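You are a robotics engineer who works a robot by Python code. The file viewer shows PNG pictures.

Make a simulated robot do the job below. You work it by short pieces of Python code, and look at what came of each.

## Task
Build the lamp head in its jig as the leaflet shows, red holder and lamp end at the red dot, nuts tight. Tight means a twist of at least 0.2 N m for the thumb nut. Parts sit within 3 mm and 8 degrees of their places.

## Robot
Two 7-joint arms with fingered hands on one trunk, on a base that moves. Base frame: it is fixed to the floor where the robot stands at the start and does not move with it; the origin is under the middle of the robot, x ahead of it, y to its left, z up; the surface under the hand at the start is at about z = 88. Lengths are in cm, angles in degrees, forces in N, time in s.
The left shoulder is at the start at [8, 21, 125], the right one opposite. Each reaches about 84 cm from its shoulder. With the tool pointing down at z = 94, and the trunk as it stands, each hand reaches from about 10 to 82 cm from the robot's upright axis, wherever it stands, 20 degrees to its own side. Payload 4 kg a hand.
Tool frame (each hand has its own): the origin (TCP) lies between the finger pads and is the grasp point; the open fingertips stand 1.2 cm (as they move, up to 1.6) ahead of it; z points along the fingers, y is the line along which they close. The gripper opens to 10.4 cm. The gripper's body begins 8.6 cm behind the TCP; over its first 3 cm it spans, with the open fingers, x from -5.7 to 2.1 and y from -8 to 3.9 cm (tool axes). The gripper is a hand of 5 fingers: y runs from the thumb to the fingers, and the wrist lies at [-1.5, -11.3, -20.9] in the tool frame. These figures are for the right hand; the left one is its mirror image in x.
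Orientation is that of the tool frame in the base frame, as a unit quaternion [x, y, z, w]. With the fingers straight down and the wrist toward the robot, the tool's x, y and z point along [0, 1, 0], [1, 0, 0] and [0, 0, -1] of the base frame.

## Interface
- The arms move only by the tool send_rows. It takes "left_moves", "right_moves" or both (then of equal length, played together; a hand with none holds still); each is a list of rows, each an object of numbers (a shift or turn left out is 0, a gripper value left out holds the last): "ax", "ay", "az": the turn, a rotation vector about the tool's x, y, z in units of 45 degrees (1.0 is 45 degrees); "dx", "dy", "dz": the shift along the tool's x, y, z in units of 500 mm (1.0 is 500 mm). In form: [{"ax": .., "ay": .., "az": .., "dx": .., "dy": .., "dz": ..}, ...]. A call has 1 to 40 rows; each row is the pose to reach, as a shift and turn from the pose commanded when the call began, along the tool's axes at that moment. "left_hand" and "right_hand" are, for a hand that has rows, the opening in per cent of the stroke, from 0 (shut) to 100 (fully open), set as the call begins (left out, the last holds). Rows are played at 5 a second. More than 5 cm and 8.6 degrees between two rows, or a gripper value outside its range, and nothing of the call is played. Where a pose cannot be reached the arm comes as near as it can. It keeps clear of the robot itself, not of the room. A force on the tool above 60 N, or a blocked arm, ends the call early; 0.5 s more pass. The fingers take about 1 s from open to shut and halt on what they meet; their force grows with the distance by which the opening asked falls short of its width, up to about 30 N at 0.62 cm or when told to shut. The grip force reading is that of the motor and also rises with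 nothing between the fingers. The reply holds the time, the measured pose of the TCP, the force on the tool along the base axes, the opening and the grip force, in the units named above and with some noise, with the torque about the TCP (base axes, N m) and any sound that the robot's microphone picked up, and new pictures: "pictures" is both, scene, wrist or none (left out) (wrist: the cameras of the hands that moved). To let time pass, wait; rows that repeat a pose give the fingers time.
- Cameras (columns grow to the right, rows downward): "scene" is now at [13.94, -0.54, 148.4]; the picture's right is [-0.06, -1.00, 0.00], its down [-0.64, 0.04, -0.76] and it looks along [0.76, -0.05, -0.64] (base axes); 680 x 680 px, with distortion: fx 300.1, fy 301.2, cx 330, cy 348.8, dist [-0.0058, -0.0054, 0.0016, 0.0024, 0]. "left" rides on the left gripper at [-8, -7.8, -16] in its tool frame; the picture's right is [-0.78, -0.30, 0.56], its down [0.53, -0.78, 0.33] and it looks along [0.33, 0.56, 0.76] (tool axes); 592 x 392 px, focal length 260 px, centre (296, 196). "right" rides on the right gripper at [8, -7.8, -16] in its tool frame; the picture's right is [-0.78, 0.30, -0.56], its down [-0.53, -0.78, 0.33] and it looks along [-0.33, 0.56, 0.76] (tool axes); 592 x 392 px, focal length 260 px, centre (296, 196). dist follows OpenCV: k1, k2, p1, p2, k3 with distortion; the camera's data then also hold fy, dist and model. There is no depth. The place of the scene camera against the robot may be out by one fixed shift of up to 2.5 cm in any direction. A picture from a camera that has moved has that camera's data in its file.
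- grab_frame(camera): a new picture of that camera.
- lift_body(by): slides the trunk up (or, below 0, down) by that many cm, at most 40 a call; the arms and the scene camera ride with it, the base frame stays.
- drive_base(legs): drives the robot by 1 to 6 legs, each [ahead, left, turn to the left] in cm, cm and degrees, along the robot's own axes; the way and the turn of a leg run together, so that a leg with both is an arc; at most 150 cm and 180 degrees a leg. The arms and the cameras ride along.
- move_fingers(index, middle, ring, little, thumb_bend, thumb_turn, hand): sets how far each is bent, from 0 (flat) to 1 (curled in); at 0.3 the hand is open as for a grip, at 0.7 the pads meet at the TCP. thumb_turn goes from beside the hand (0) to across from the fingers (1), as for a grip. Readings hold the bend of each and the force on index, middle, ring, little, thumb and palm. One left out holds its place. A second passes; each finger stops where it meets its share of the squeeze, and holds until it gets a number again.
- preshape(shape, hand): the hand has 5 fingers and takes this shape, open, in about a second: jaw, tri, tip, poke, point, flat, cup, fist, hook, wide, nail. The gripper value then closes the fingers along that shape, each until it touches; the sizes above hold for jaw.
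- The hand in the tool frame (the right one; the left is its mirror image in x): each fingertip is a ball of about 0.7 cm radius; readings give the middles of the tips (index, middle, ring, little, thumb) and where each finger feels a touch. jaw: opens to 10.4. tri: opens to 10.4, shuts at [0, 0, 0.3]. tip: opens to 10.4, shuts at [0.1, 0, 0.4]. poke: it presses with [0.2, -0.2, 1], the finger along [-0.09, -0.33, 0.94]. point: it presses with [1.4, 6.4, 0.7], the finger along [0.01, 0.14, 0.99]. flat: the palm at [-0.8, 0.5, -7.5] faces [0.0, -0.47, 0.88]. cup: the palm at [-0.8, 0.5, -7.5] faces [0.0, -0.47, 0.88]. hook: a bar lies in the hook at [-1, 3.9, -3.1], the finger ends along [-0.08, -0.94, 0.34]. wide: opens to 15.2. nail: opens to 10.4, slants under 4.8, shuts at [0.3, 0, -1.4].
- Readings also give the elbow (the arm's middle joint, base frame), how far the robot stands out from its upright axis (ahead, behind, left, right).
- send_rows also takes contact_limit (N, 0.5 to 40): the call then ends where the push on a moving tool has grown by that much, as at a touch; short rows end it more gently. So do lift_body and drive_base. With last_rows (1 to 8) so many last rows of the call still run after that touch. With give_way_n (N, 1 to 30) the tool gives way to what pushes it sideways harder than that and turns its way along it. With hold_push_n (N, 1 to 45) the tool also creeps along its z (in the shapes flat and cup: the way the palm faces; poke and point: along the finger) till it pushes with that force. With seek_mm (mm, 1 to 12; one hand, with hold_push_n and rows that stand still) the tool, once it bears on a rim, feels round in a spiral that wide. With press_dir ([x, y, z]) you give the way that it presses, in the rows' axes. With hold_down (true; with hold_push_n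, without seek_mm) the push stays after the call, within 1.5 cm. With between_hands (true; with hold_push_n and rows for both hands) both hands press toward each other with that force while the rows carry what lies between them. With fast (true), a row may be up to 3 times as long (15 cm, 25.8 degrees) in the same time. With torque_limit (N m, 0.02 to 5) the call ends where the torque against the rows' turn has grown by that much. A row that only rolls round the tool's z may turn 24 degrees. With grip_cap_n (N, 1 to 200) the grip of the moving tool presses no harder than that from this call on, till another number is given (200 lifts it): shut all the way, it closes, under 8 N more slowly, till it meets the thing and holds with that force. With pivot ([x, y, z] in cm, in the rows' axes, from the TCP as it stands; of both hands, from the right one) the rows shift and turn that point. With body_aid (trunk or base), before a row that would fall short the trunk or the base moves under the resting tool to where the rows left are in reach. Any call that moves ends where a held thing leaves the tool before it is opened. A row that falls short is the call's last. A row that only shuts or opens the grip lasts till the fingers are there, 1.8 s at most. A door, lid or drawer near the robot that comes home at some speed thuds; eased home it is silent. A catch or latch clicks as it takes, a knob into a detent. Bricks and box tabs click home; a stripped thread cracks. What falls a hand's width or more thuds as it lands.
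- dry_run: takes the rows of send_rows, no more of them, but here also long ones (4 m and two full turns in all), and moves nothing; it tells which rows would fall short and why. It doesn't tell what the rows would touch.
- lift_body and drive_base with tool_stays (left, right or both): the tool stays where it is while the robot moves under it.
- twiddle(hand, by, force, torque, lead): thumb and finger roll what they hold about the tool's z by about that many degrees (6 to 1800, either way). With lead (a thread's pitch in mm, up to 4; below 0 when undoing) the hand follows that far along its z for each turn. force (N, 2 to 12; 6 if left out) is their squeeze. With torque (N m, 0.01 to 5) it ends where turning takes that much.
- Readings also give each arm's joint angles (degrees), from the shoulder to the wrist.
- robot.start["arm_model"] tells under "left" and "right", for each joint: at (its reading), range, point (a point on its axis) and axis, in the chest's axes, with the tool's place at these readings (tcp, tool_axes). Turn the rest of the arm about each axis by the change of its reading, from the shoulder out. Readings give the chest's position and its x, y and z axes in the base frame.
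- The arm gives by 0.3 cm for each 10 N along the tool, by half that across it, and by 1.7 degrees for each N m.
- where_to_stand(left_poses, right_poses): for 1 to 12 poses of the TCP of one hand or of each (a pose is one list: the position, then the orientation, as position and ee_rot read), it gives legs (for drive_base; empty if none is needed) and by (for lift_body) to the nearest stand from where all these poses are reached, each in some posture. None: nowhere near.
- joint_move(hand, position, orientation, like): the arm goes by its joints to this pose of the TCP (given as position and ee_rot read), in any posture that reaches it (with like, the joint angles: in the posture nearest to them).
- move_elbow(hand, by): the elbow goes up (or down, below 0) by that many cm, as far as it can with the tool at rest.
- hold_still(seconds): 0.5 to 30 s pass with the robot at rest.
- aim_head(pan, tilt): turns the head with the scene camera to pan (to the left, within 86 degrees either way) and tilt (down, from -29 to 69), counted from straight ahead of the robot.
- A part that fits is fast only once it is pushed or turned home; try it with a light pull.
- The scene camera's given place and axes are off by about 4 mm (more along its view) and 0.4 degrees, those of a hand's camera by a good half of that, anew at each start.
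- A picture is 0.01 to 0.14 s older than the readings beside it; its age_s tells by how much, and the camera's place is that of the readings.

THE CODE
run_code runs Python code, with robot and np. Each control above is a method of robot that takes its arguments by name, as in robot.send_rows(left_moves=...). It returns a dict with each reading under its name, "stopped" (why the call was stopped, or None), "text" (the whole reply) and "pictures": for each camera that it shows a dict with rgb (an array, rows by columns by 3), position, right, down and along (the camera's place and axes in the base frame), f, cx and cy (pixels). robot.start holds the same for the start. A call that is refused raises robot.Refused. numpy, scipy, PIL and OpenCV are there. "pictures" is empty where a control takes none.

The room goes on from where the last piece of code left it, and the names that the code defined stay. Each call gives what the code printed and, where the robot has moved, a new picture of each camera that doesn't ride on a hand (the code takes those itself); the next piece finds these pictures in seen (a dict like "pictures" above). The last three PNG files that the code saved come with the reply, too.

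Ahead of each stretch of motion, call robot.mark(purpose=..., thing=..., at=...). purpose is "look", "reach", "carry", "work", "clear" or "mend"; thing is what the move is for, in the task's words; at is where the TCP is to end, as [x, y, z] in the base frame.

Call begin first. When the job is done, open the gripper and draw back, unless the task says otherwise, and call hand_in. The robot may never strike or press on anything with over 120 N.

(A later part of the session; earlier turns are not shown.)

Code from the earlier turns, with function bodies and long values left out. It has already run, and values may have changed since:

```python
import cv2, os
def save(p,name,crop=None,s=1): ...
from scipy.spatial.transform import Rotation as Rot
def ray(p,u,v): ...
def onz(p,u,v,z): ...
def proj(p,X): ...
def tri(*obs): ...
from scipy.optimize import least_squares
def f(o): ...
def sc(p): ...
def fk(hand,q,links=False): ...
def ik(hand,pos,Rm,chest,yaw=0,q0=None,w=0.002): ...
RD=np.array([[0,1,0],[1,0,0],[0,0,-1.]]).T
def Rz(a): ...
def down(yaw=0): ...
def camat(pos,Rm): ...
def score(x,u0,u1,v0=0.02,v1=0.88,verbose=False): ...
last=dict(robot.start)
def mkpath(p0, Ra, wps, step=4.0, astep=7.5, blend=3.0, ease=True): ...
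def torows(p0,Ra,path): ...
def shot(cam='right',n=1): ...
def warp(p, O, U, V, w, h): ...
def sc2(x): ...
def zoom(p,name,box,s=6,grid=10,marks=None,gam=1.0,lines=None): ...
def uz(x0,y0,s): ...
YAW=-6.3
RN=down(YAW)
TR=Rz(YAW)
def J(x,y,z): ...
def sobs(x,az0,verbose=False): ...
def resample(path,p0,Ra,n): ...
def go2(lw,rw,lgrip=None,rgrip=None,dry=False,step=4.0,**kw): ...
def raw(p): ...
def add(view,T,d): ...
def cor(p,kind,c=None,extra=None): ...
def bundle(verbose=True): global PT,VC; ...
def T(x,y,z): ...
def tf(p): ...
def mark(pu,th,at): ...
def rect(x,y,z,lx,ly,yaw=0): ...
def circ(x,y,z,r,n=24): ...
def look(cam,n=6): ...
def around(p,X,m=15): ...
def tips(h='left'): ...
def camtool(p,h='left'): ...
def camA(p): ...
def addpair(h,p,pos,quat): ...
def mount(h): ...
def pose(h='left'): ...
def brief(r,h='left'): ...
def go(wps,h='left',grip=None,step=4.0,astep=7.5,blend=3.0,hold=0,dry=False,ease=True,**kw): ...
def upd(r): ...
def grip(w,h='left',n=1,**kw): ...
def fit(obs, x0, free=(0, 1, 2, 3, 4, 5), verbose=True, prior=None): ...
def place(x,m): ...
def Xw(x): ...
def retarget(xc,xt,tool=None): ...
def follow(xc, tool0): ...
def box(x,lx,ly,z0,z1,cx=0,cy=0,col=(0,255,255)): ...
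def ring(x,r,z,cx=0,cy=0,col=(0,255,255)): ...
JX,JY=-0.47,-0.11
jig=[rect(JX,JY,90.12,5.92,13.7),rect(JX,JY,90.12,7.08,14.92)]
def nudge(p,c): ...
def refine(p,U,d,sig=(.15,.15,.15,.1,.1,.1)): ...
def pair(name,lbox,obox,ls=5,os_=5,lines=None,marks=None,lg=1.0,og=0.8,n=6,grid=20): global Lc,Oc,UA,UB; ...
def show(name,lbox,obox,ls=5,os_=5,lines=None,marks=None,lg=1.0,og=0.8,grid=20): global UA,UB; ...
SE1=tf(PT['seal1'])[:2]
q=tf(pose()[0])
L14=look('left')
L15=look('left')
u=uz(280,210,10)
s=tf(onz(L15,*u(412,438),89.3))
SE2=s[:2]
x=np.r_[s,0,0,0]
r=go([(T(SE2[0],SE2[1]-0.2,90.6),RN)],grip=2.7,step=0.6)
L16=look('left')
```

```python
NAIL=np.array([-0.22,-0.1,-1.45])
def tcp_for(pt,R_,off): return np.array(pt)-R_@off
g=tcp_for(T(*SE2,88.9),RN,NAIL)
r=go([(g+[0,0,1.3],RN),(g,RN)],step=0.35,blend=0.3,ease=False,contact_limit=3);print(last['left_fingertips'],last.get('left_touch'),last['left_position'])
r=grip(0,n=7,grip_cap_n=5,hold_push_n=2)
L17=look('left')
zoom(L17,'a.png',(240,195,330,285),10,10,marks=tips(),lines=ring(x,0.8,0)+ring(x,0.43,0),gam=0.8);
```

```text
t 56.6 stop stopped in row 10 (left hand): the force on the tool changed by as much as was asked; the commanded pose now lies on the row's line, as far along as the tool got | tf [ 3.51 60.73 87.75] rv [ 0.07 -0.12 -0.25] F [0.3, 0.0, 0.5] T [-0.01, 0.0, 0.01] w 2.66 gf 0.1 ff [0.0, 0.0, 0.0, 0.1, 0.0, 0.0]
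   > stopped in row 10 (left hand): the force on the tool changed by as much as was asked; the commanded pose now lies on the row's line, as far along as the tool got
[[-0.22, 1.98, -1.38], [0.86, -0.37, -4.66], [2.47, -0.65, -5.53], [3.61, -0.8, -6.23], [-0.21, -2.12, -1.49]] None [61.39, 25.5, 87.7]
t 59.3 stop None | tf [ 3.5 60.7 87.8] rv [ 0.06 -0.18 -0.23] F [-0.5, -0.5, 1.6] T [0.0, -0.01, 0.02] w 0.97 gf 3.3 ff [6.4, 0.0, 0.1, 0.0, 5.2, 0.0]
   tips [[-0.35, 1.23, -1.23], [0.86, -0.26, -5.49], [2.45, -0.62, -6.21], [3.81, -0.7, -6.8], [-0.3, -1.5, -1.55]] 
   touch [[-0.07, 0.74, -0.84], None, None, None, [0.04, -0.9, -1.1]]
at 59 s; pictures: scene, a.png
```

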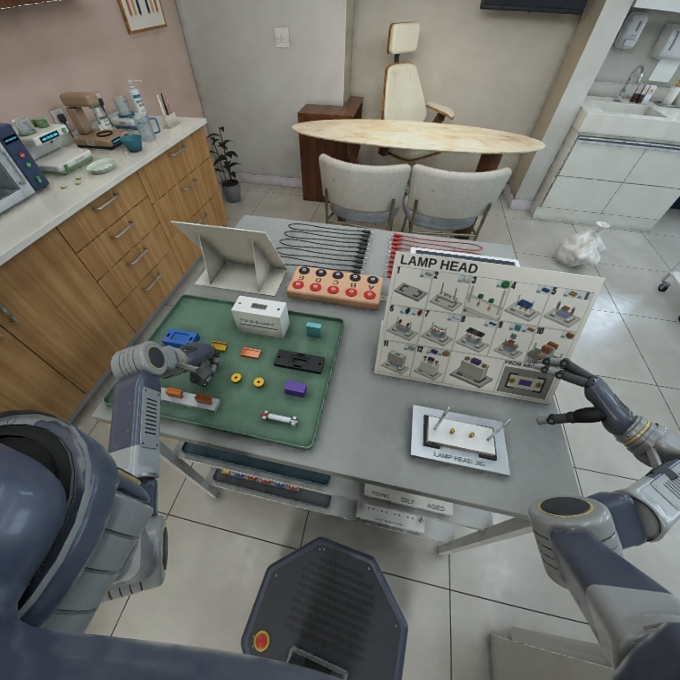

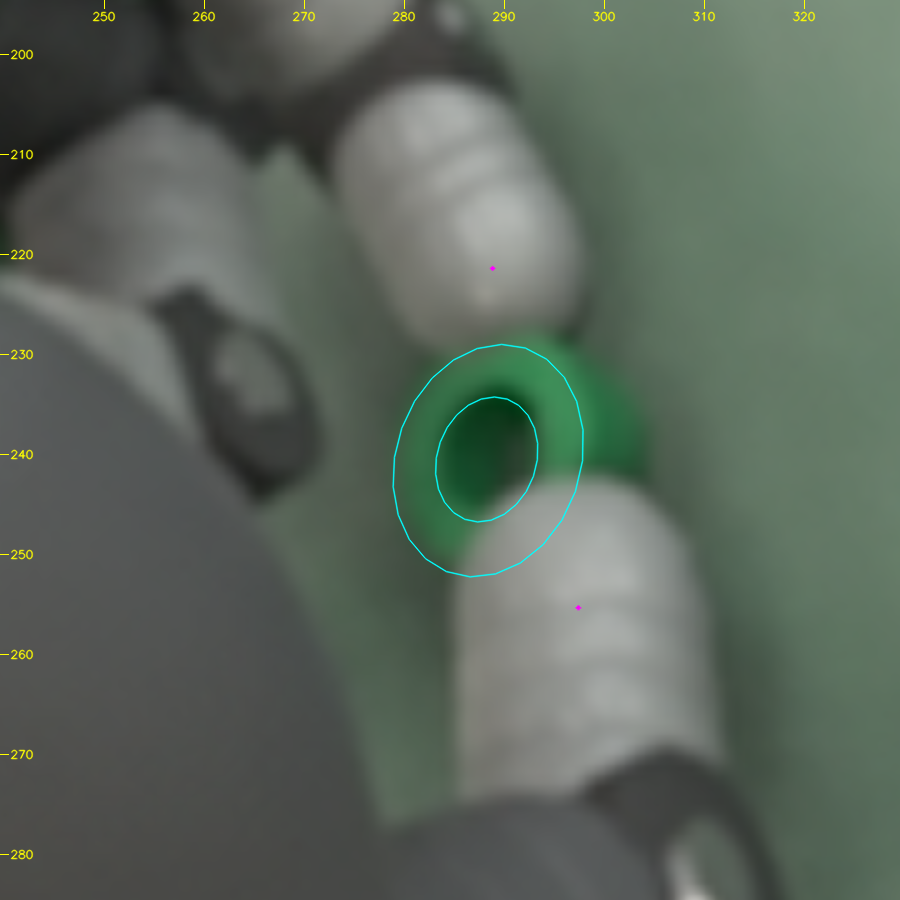

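```python
mark('carry','green seal',T(JX+0.1,JY-2,91.3))
q=tf(pose()[0])
r=go([(T(q[0],q[1],91.5),RN)],step=0.8);print(last['left_fingertips'],last.get('left_touch'))
L18=look('left')
zoom(L18,'a.png',(240,195,330,285),10,10,marks=tips(),gam=0.8);
```

```text
t 60.8 stop None | tf [ 3.6  60.91 91.34] rv [ 0.12 -0.04  0.36] F [0.6, -0.5, -0.3] T [-0.04, -0.02, 0.0] w 0.97 gf 2.9 ff [4.1, 0.1, 0.1, 0.0, 4.2, 0.0]
[[-0.35, 1.23, -1.23], [0.85, -0.3, -5.42], [2.54, -0.58, -6.13], [3.64, -0.62, -6.67], [-0.18, -1.52, -1.51]] [[0.05, 0.69, -0.9], None, None, None, [-0.01, -0.96, -1.12]]
at 61 s; pictures: scene, a.png
```

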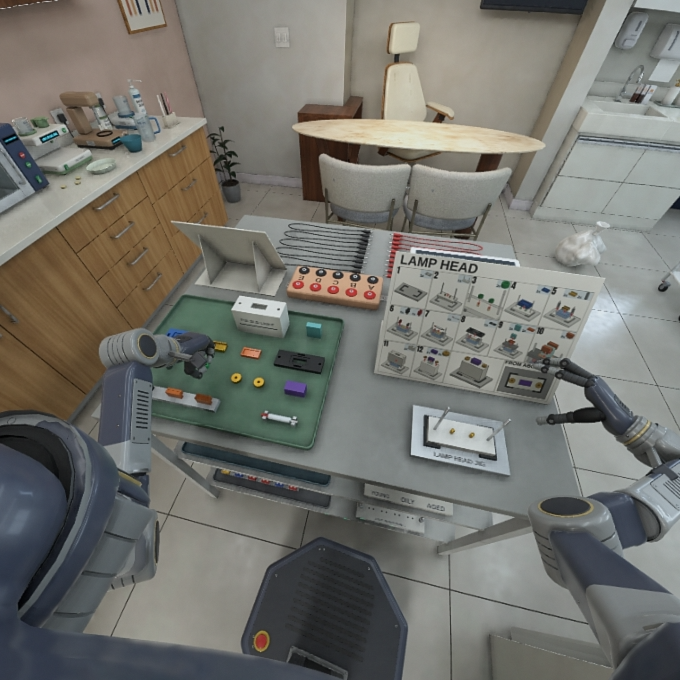

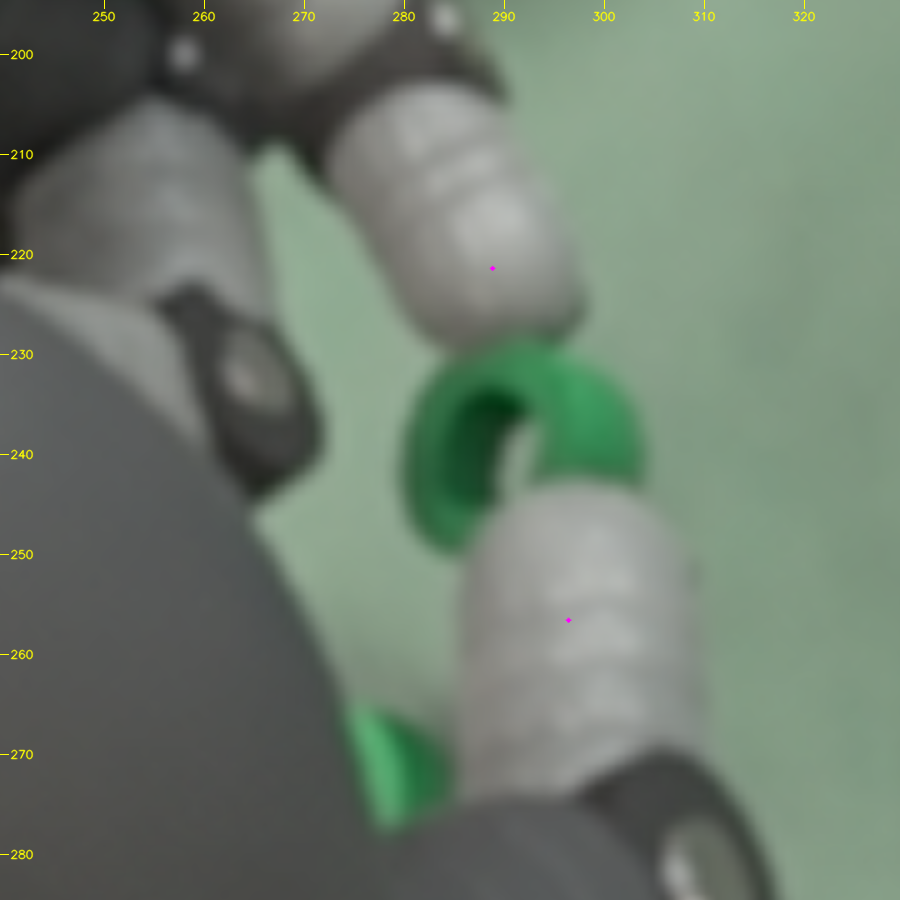

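```python
r=go([(T(3.3,58,98),RN),(T(1,25,103.5),RN),(T(JX+0.1,JY-1.9,103.5),RN),(T(JX+0.1,JY-1.9,93.0),RN)],blend=4,step=3.5,hold=1);print(last['left_fingertips'],last.get('left_touch'))
ZP=91.02
asm=box([JX,JY,ZP,0,0,0],5.8,13.6,0,0)+sum([ring([JX,JY,ZP,0,0,0],.4,z,0,s*2,(255,0,255)) for s in(-1,1) for z in(0,1.4)],[])
pair('a.png',(255,165,400,290),(30,215,130,330),5.5,7,lines=asm,grid=10)
```

```text
t 66.8 stop None | tf [-0.47 -2.09 93.47] rv [-0.39  0.27 -0.06] F [-0.5, 0.1, 0.5] T [-0.01, -0.02, 0.02] w 0.92 gf 3.0 ff [4.0, 0.0, 0.0, 0.0, 3.8, 0.1]
[[-0.4, 1.09, -1.27], [0.85, -0.3, -5.42], [2.48, -0.47, -6.25], [3.73, -0.69, -6.64], [-0.23, -1.5, -1.39]] [[-0.14, 0.57, -0.89], None, None, None, [-0.02, -0.87, -1.07]]
at 67 s; pictures: scene, a.png
```

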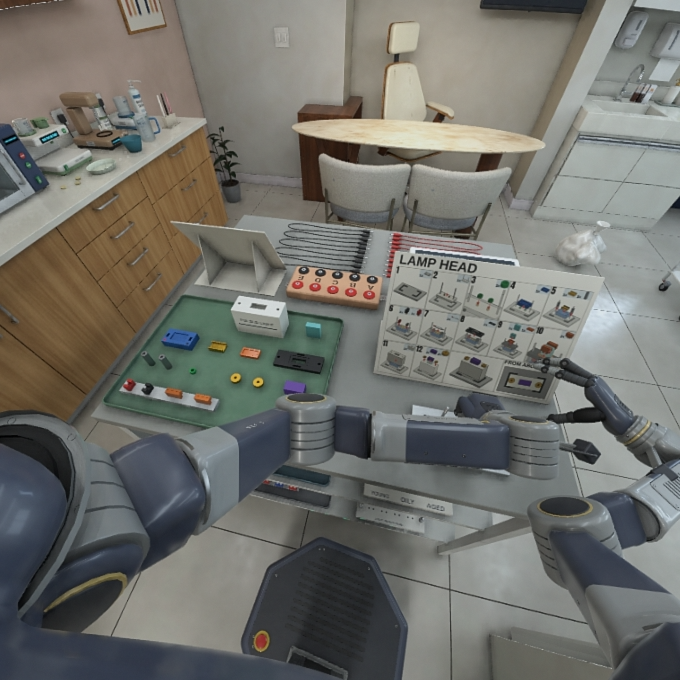

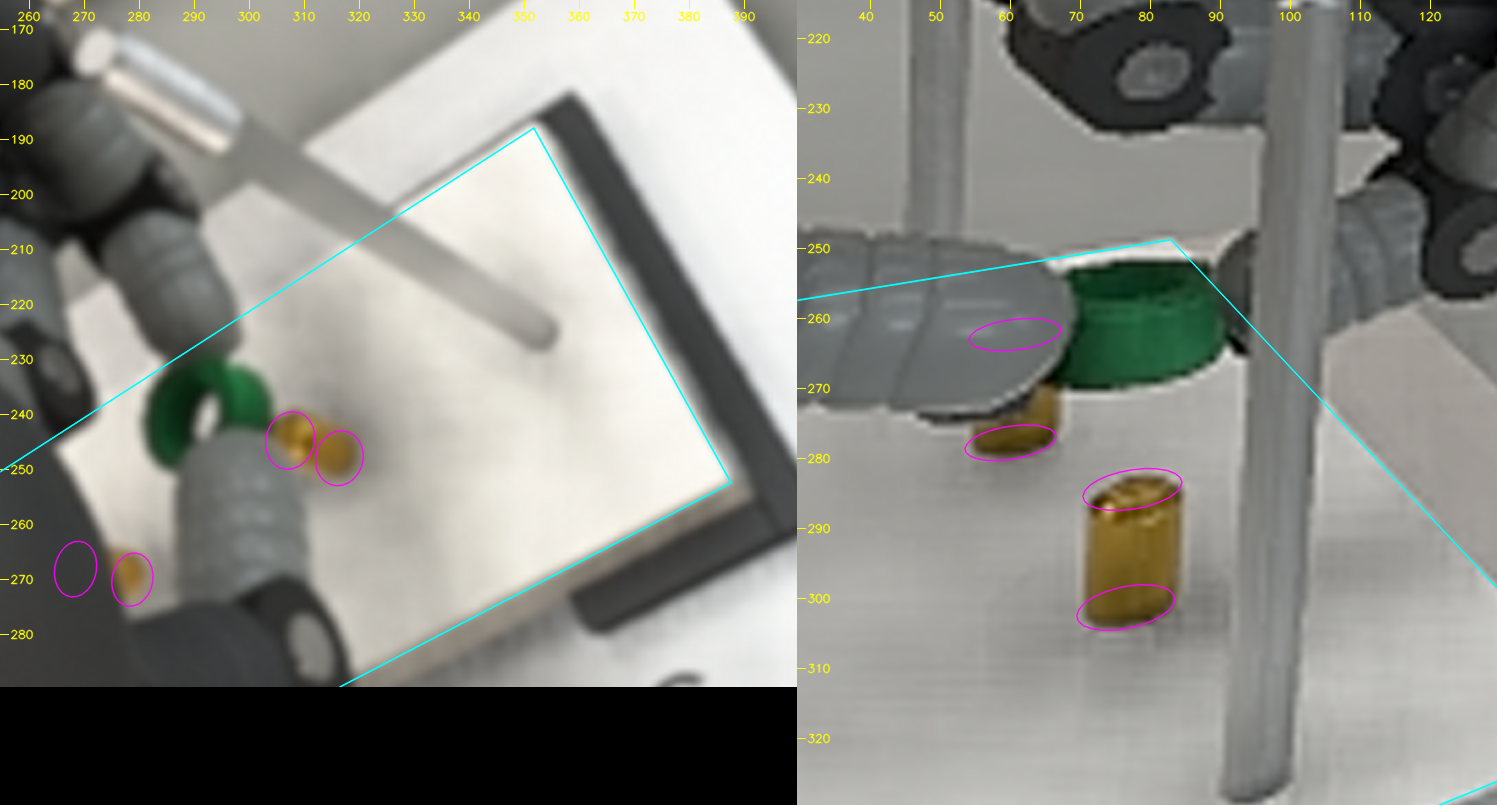

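```python
show('a.png',(272,220,327,265),(58,243,103,308),15,15,grid=5,lg=0.8,og=0.7)
```

```text
at 67 s; pictures: a.png
```

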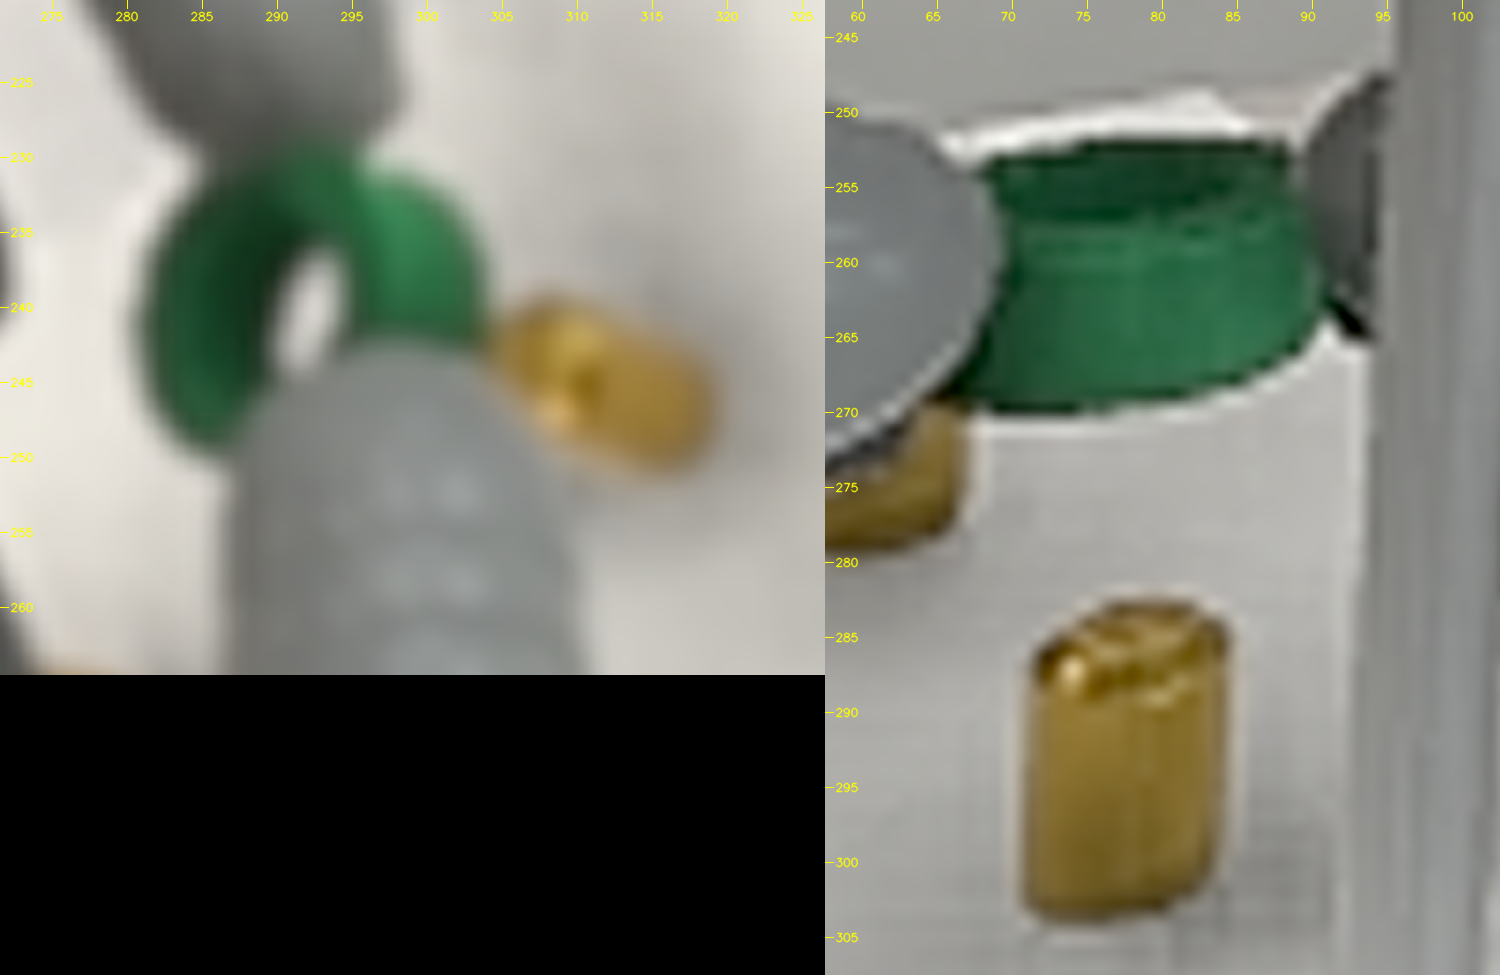

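```python
def cpts(r,z,cx=0,cy=0,n=48):
    t=np.linspace(0,2*np.pi,n+1);return np.c_[cx+r*np.cos(t),cy+r*np.sin(t),np.full(n+1,z)]
def pdist(P,q):
    a=P[:-1];d=P[1:]-a;L=(d*d).sum(1)+1e-12;t=np.clip(((q-a)*d).sum(1)/L,0,1);e=q-(a+t[:,None]*d);i=np.argmin((e*e).sum(1))
    return np.sign(d[i,0]*e[i,1]-d[i,1]*e[i,0])*np.linalg.norm(e[i])
def fitc(obsf,x0,sig,verbose=True):
    # obsf(shape params)-> list of (cam, model, pixel list, mode); mode 'p' point, 'c' curve, 'h' convex outline ; x0= pose(6)+shape ; sig 0 = fixed
    x0=np.array(x0,float);sig=np.array(sig,float);fr=np.where(sig>0)[0]
    def full(z):x=x0.copy();x[fr]=z;return x
    def res(x):
        out=[]
        for c,m,px,mode in obsf(*x[6:]):
            P=proj(c,place(x[:6],np.atleast_2d(m)))
            if mode=='p':out.append((P-np.atleast_2d(px)).ravel())
            else:
                if mode=='h':
                    h=cv2.convexHull(P.astype('float32'),returnPoints=False)[:,0];P=P[np.r_[h,h[0]]]
                out.append(np.array([pdist(P,np.array(q)) for q in px]))
        return out
    s=least_squares(lambda z:np.r_[np.concatenate(res(full(z)))/0.35,(z-x0[fr])/sig[fr]],x0[fr],loss='soft_l1',diff_step=None,x_scale=np.minimum(sig[fr],1))
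    x=full(s.x)
    if verbose:
        sd=np.zeros(len(x));sd[fr]=np.sqrt(np.diag(np.linalg.pinv(s.jac.T@s.jac)))
        print('fit',x,'\n sd',sd,'\n res',[np.round(r_,1).tolist() for r_ in res(x)])
    return x
def LA(*pts):return [UA(*p) for p in pts]
def OBp(*pts):return [UB(*p) for p in pts]
def cyl(r,z0,z1,cx=0,cy=0):return np.vstack([cpts(r,z0,cx,cy),cpts(r,z1,cx,cy)])
xs=fitc(lambda R_,r_,H:[(Lc,cyl(R_,H/2,-H/2),LA((138,320),(150,245),(185,190),(150,405),(205,460),(400,175),(455,205),(484,265),(488,320),(320,137)),'h'),
 (Lc,cpts(r_,H/2),LA((345,275),(336,330)),'c'),(Lc,cpts(r_,-H/2),LA((275,325),(293,275)),'c'),
 (Oc,cyl(R_,H/2,-H/2),OBp((1000,156),(1100,141),(1200,138),(1275,142),(990,416),(1080,417),(1180,401),(1270,368),(1322,322)),'h'),
 (Oc,cpts(R_,H/2),OBp((1020,240),(1130,236),(1230,218)),'c')],[-0.5,-2.1,94.5,-10,0,0,.8,.43,.8],[1,1,1,30,30,0,.02,.03,.1])
xpin=fitc(lambda r_,H:[(Lc,cyl(r_,0,H),LA((717,400),(700,455),(655,478),(680,345),(620,315),(570,447)),'h'),
 (Oc,cyl(r_,0,H),OBp((1025,750),(1020,880),(1229,700),(1221,840),(1070,925),(1150,915),(1150,597)),'h')],[JX,JY-2,ZP,0,0,0,.38,1.4],[1,1,0.05,0,0,0,.05,.2])
show('a.png',(272,220,327,265),(58,243,103,308),12,12,grid=5,lg=0.8,og=0.7,lines=sum([ring(xs[:6],r_,z) for r_ in xs[6:8] for z in(xs[8]/2,-xs[8]/2)],[])+sum([ring(xpin[:6],xpin[6],z) for z in(0,xpin[7])],[]))
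```

```text
fit [-0.49 -1.99 94.3  -6.69  1.47  0.    0.76  0.56  0.82] 
 sd [0.02 0.02 0.02 1.09 1.75 0.   0.01 0.03 0.03] 
 res [[0.2, -0.0, 0.1, 0.0, 0.1, 0.0, -0.1, 0.1, 0.2, -0.9], [0.1, -0.2], [0.4, 0.3], [-0.2, 0.1, 0.3, 0.2, -0.5, -0.4, -0.1, 0.4, 0.3], [-0.0, -0.2, -0.3]]
fit [-0.43 -2.14 91.04  0.    0.    0.    0.37  1.33] 
 sd [0.02 0.04 0.03 0.   0.   0.   0.01 0.04] 
 res [[0.9, 0.8, 0.3, 0.1, -0.3, 0.5], [-0.5, -0.4, 0.0, -0.0, -0.2, -0.1, 0.0]]
at 67 s; pictures: a.png
```

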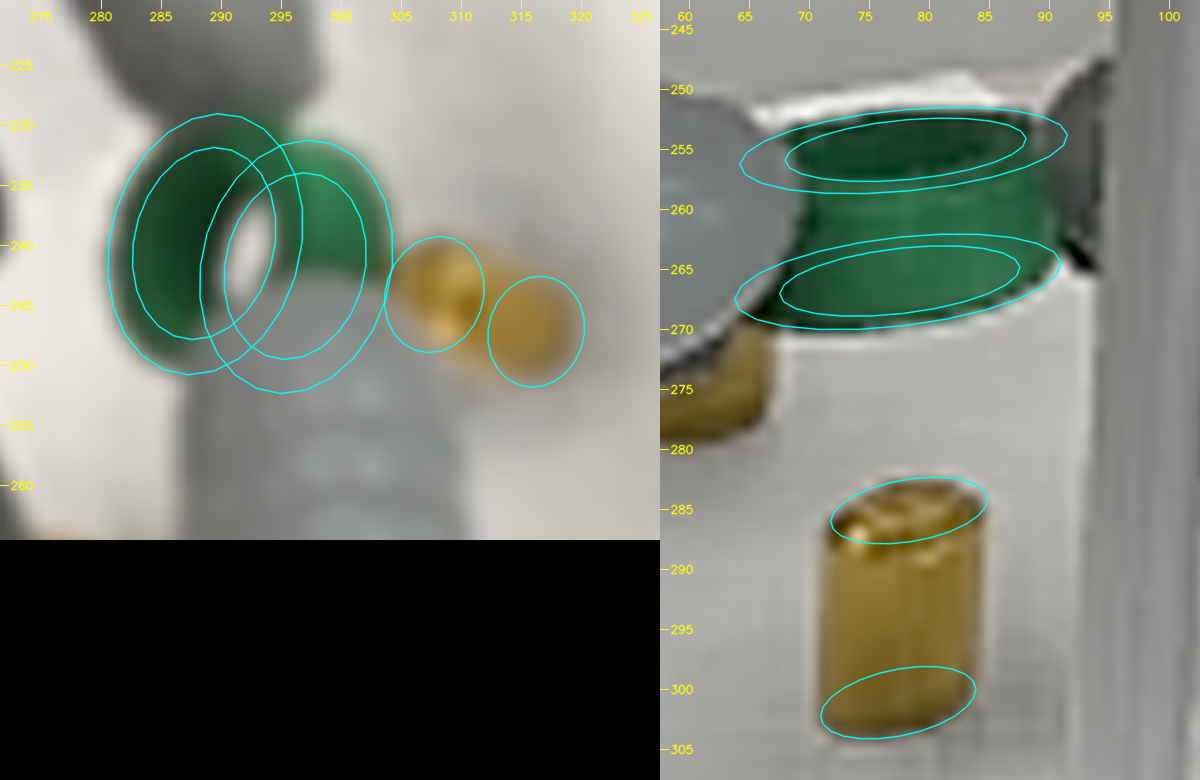

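```python
def rel(d,R_=None):
    p,R0_=pose();return (p+TR@np.array(d,float),R0_ if R_ is None else R_)
t0=pose()
r=go([rel([0.06,-0.11,-0.9]),rel([0.06,-0.11,-2.85])],step=0.35,blend=0.1,ease=False,contact_limit=2.5);print(last.get('left_touch'))
xp=follow(xs[:6],t0);print(xp)
pair('a.png',(272,220,327,265),(52,260,107,315),12,12,grid=5,lg=0.8,og=0.7,lines=sum([ring(xpin[:6],xpin[6],z) for z in(xpin[7],)],[])+ring(xpin[:6],0.78,0))
```

```text
t 68.7 stop stopped in row 7 (left hand): the force on the tool changed by as much as was asked; the commanded pose now lies on the row's line, as far along as the tool got | tf [-0.48 -2.41 91.83] rv [-0.33  0.24 -0.11] F [0.0, 0.0, 0.7] T [0.02, -0.01, 0.03] w 0.92 gf 2.2 ff [3.5, 0.0, 0.0, 0.1, 3.5, 0.0]
   > stopped in row 7 (left hand): the force on the tool changed by as much as was asked; the commanded pose now lies on the row's line, as far along as the tool got
[[-0.13, 0.62, -0.95], None, None, None, [-0.05, -0.8, -1.28]]
[-0.49 -2.3  92.65 -6.63  1.44 -0.06]
at 69 s; pictures: scene, a.png
```

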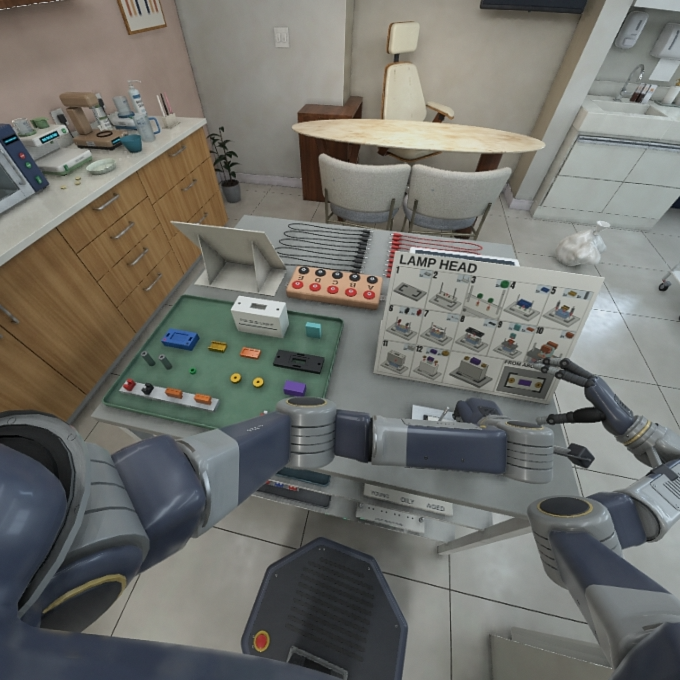

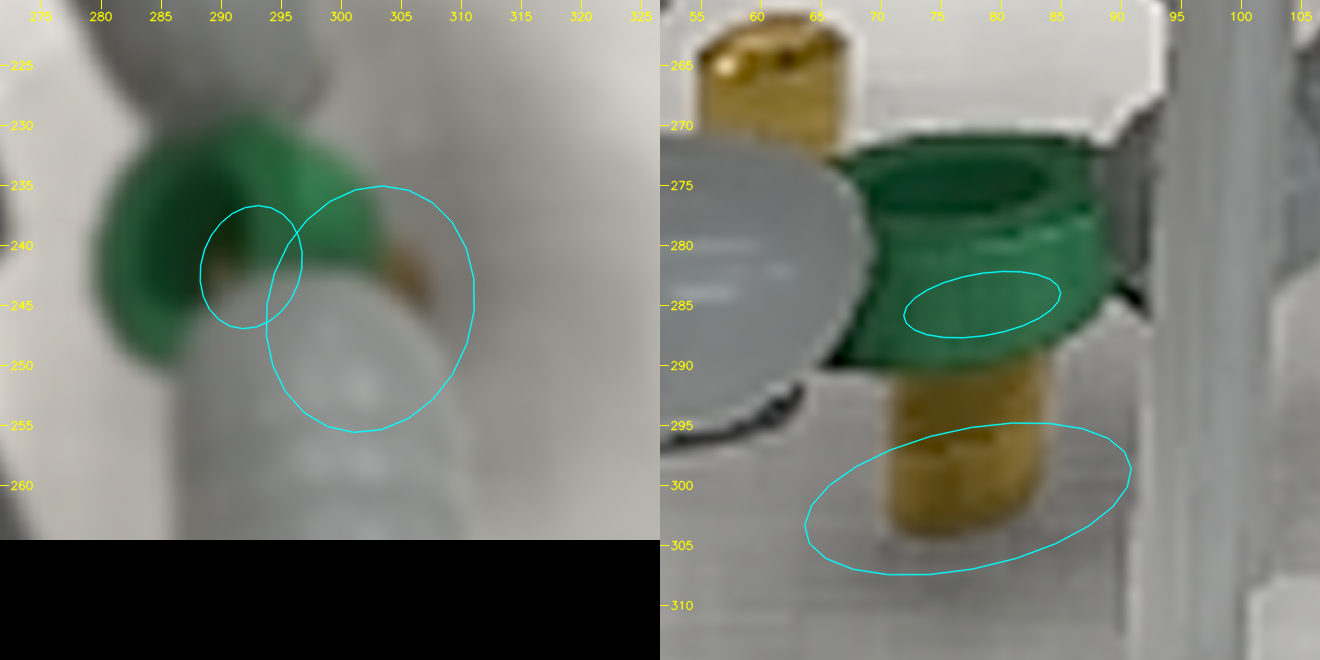

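```python
def shiftcam(c,X,uv):
    # turn the camera slightly so that world point X falls on pixel uv
    s=least_squares(lambda z:proj(nudge(c,np.r_[z,0,0,0,0]),X)[0]-np.array(uv),[0.,0.]);return nudge(c,np.r_[s.x,0,0,0,0])
def seal_fit(lout,oout,otop,x0,lin=None):
    return fitc(lambda R_,H:[(Lc,cyl(R_,H/2,-H/2),LA(*lout),'h'),(Oc,cyl(R_,H/2,-H/2),OBp(*oout),'h'),(Oc,cpts(R_,H/2),OBp(*otop),'c')],np.r_[x0,.77,.82],[1,1,1,20,20,0,.005,.01])
xs2=seal_fit([(95,255),(108,190),(140,145),(105,315),(165,372),(340,150),(372,185),(385,235),(245,112)],[(850,148),(950,134),(1040,131),(1100,146),(830,368),(920,373),(1020,358),(1085,330),(1112,300)],[(880,228),(960,227),(1050,211)],xp)
xpin2=fitc(lambda r_,H:[(Lc,cyl(r_,0,H),LA((433,290),(420,260),(400,243)),'h'),(Oc,cyl(r_,0,H),OBp((889,420),(885,500),(1051,380),(1046,460),(930,539),(990,530)),'h')],xpin,[1,1,0.03,0,0,0,.0,.0])
show('a.png',(225,130,400,320),(0,200,170,392),4.5,4.5,grid=20,lg=1.2,og=0.7,lines=asm+jig+[np.array([T(JX,JY+s*5.5,ZP),T(JX,JY+s*5.5,100.7)]) for s in(-1,1)])
```

```text
fit [-0.64 -2.41 92.97 -5.62  5.41 -0.06  0.77  0.83] 
 sd [0.02 0.02 0.02 1.06 1.35 0.   0.   0.01] 
 res [[0.0, -0.3, -0.1, 0.3, 0.1, -0.1, 0.1, 0.2, -0.1], [-0.5, 0.1, -0.1, 0.3, -0.4, -0.4, -0.3, -0.0, 0.1], [-0.0, -0.2, -0.4]]
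fit [-0.49 -2.26 91.08  0.    0.    0.    0.37  1.33] 
 sd [0.02 0.03 0.03 0.   0.   0.   0.   0.  ] 
 res [[0.0, -0.0, -0.4], [-0.2, -0.2, -0.1, -0.1, 0.1, 0.2]]
at 69 s; pictures: a.png
```

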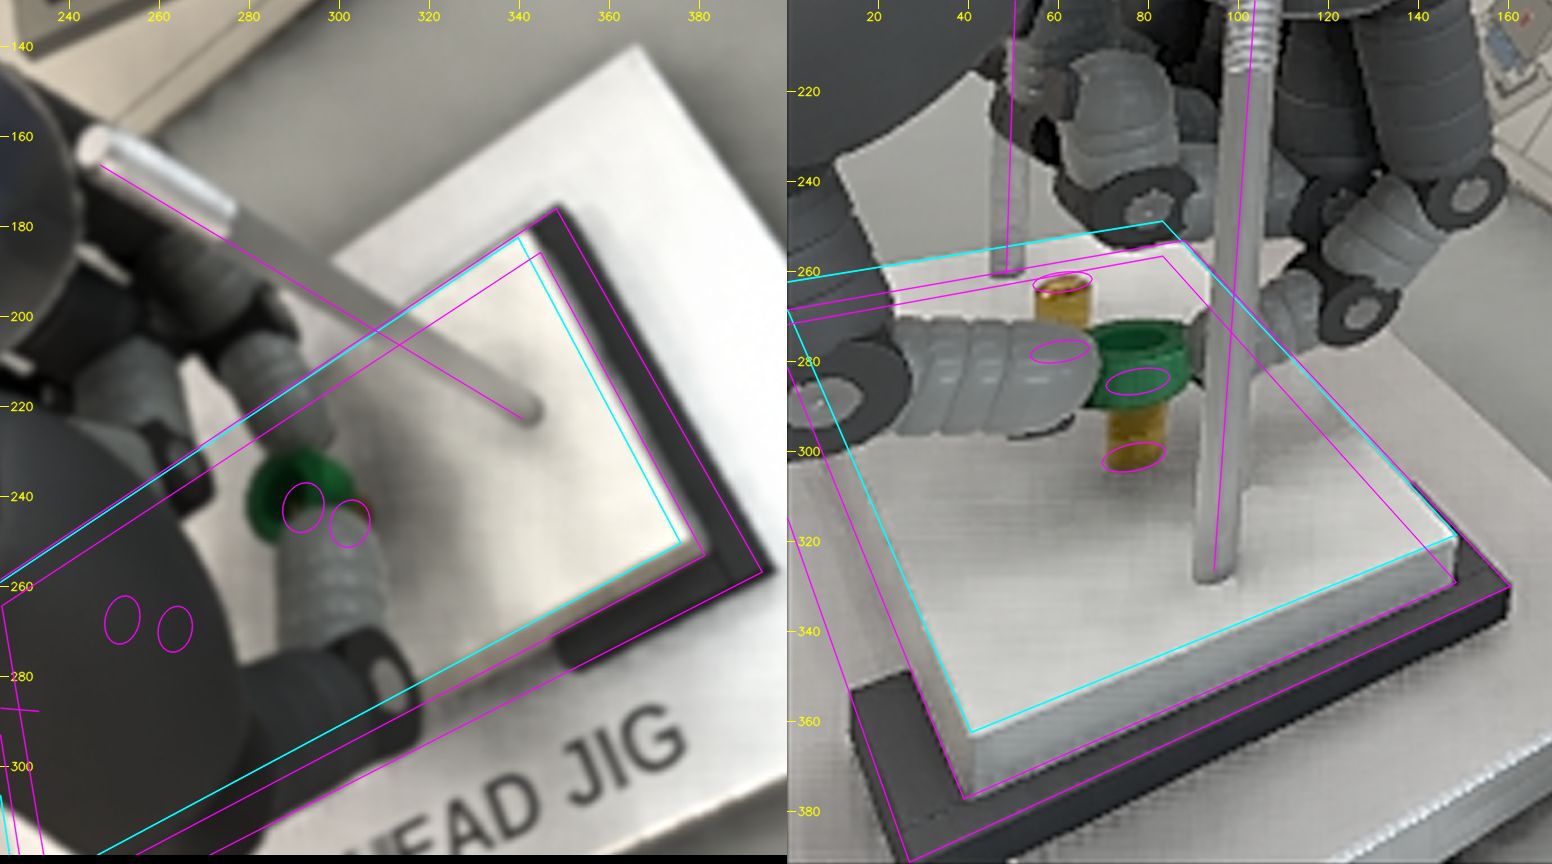

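```python
t0=pose()
r=go([rel([0.17,0.17,0.0])],hold=1);print(last.get('left_touch'))
xp=follow(xs2[:6],t0);print(xp)
pair('a.png',(272,220,327,265),(52,260,107,315),12,12,grid=5,lg=0.8,og=0.7,lines=sum([ring(xp,.77,z) for z in(.41,-.41)],[])+sum([ring(xpin2[:6],.37,z,col=(255,0,255)) for z in(0,1.33)],[]))
```

```text
t 69.1 stop None | tf [-0.34 -2.13 91.85] rv [-0.4   0.29  0.02] F [0.4, 0.2, -0.3] T [0.04, -0.01, 0.0] w 0.92 gf 3.0 ff [3.4, 0.0, 0.1, 0.1, 3.4, 0.0]
[[-0.08, 0.59, -0.95], None, None, None, [-0.09, -0.9, -1.31]]
[-0.49 -2.14 92.99 -5.68  5.45  0.07]
at 69 s; pictures: scene, a.png
```

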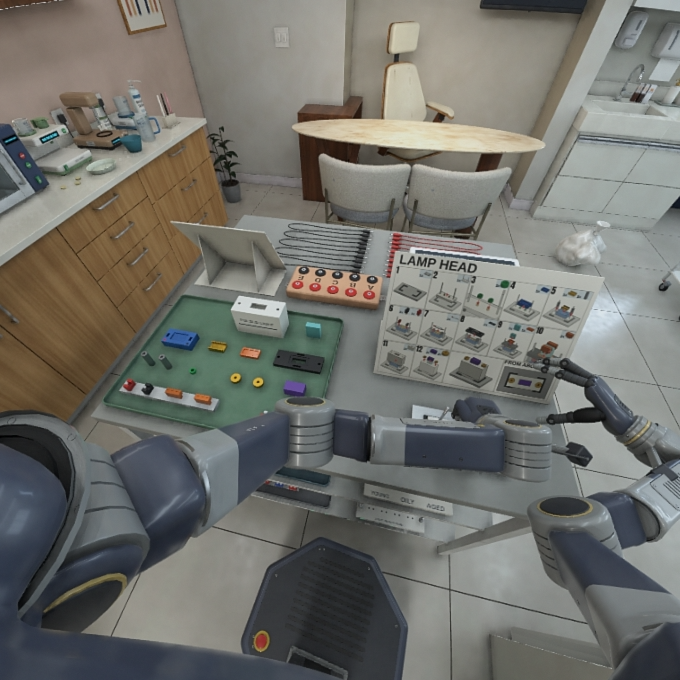

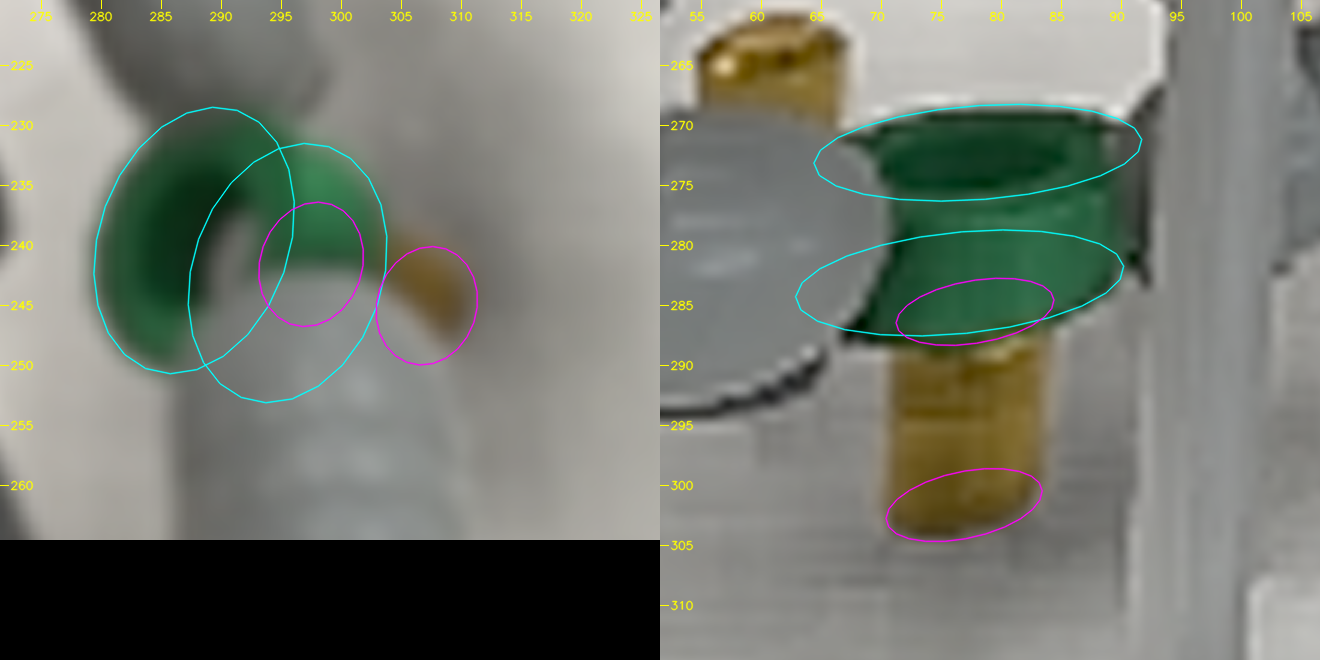

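```python
t0=pose();xq=xp.copy()
r=go([rel([0.02,0.0,-1.45])],step=0.2,ease=False,contact_limit=2.5);print(last.get('left_touch'))
xp=follow(xq,t0);print(xp)
pair('a.png',(272,220,327,265),(52,260,107,315),12,12,grid=5,lg=0.8,og=0.7,lines=sum([ring(xp,.77,z) for z in(.41,-.41)],[])+sum([ring(xpin2[:6],.37,z,col=(255,0,255)) for z in(0,1.33)],[]))
```

```text
t 71.2 stop None | tf [-0.36 -2.12 90.53] rv [-0.36  0.24  0.02] F [-1.5, -0.8, 2.1] T [0.02, -0.04, -0.01] w 0.8 gf 4.8 ff [7.2, 0.0, 0.1, 0.0, 6.5, 0.0]
[[-0.19, 0.7, -0.9], None, None, None, [-0.15, -0.84, -1.4]]
[-0.52 -2.12 91.67 -5.65  5.4   0.07]
at 71 s; pictures: scene, a.png
```

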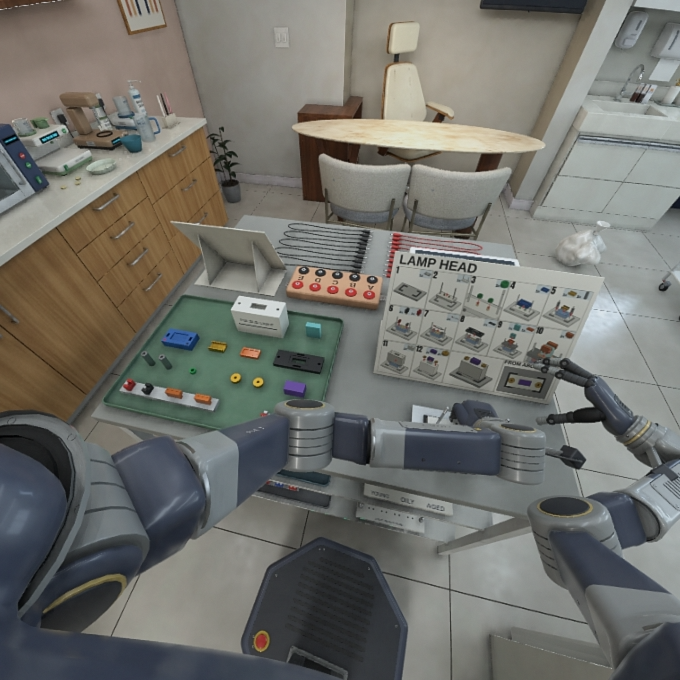

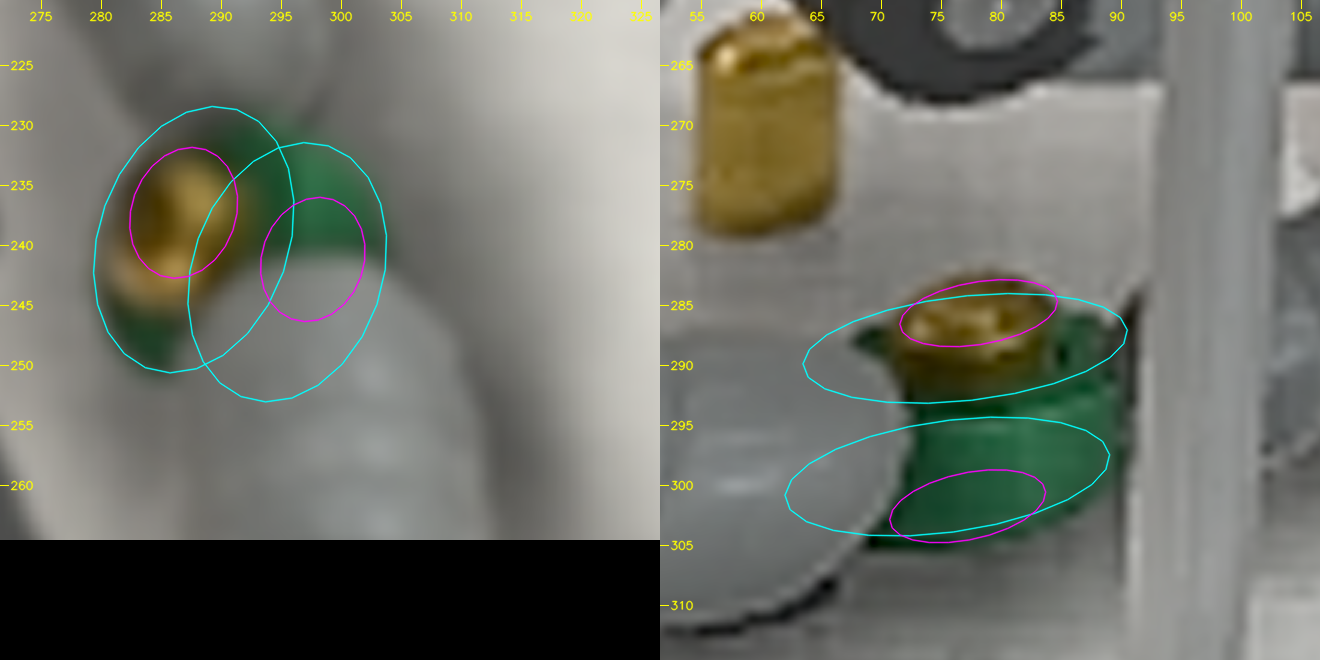

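```python
mark('clear','green seal',T(JX,JY-2,103))
r=grip(2.8)
pair('a.png',(272,220,327,265),(52,260,107,315),12,12,grid=5,lg=0.8,og=0.7,lines=sum([ring(xpin[:6],.77,z) for z in(0,.82)],[]))
```

```text
t 72.7 stop None | tf [-0.15 -2.03 90.4 ] rv [-0.29  0.15  0.02] F [0.0, 1.1, 1.8] T [0.03, 0.03, -0.01] w 3.01 gf 0.1 ff [0.4, 0.0, 0.0, 0.0, 0.1, 0.1]
   tips [[-0.26, 2.05, -1.4], [0.84, -0.43, -4.82], [2.57, -0.65, -5.66], [3.62, -0.85, -6.35], [-0.14, -2.16, -1.56]] 
   touch [[-0.54, 1.86, -0.55], None, None, None, None]
at 73 s; pictures: scene, a.png
```

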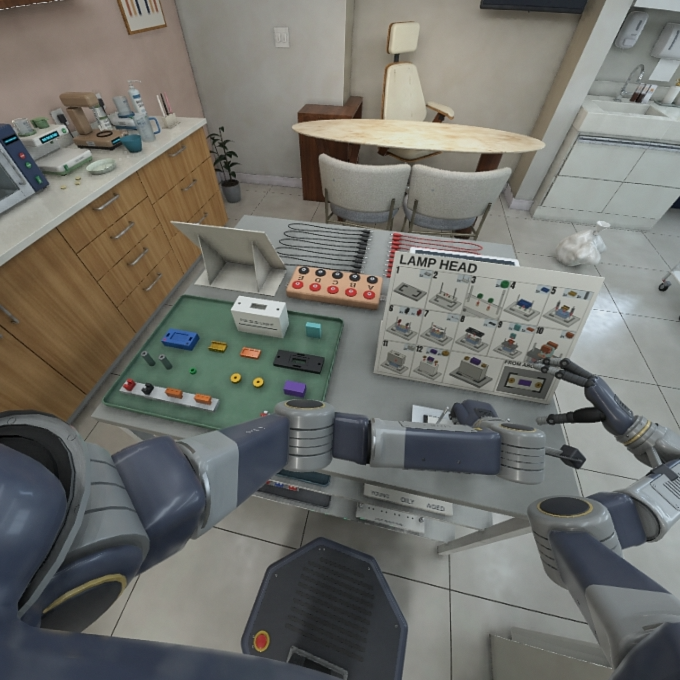

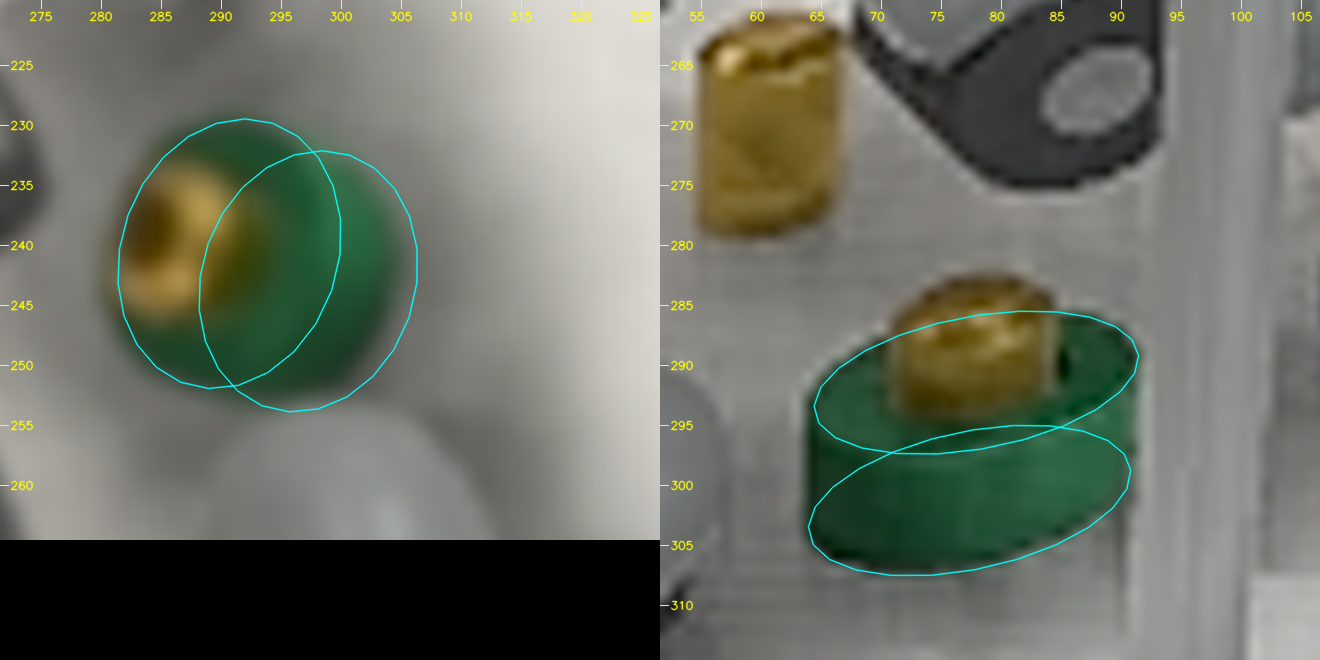

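```python
def ori(yaw=0,lean=0,pitch=0):
    return Rz(YAW+yaw)@Rot.from_euler('x',lean,degrees=True).as_matrix()@Rot.from_euler('y',pitch,degrees=True).as_matrix()@RD
NAILP=np.array([-0.15,-0.12,-1.15]);ZT=88.5
RS=ori(0,22)
g=tcp_for(T(*SE1,ZT+0.45),RS,NAILP);print(tf(g))
q=tf(pose()[0])
mark('reach','second green seal',g)
wp=[(T(q[0],q[1]+0.2,97),RN),(T(q[0],q[1]+0.3,103.5),RN),(T(1,25,103.5),ori(0,8)),(g+[0,0,9],RS),(g+[0,0,2.6],RS)]
go(wp,dry=True)
r=go(wp,blend=4,grip=2.8);print(last['left_fingertips'])
L19=look('left');x=np.r_[SE1,89.3,0,0,0]
zoom(L19,'a.png',(200,180,360,310),7,10,marks=tips(),lines=ring(x,0.78,0)+ring(x,0.43,0),gam=0.9);
```

```text
[ 3.38 65.87 87.94]
23 every row is in reach
left fingertips at the last pose, as now bent (base frame): [[63.9, 29.6, 91.8], [61.3, 29.6, 95.4], [61.1, 30.9, 96.7], [61.0, 31.7, 97.8], [59.6, 30.1, 91.9]]
t 78.5 stop None | tf [ 3.44 65.77 90.57] rv [21.87 -0.09  0.03] F [0.7, -0.9, -0.5] T [0.02, -0.03, -0.03] w 2.9 gf 0.0 ff [0.1, 0.0, 0.0, 0.1, 0.0, 0.0]
[[-0.26, 2.05, -1.4], [0.84, -0.43, -4.82], [2.51, -0.74, -5.42], [3.63, -0.98, -6.21], [-0.14, -2.16, -1.56]]
at 79 s; pictures: scene, a.png
```

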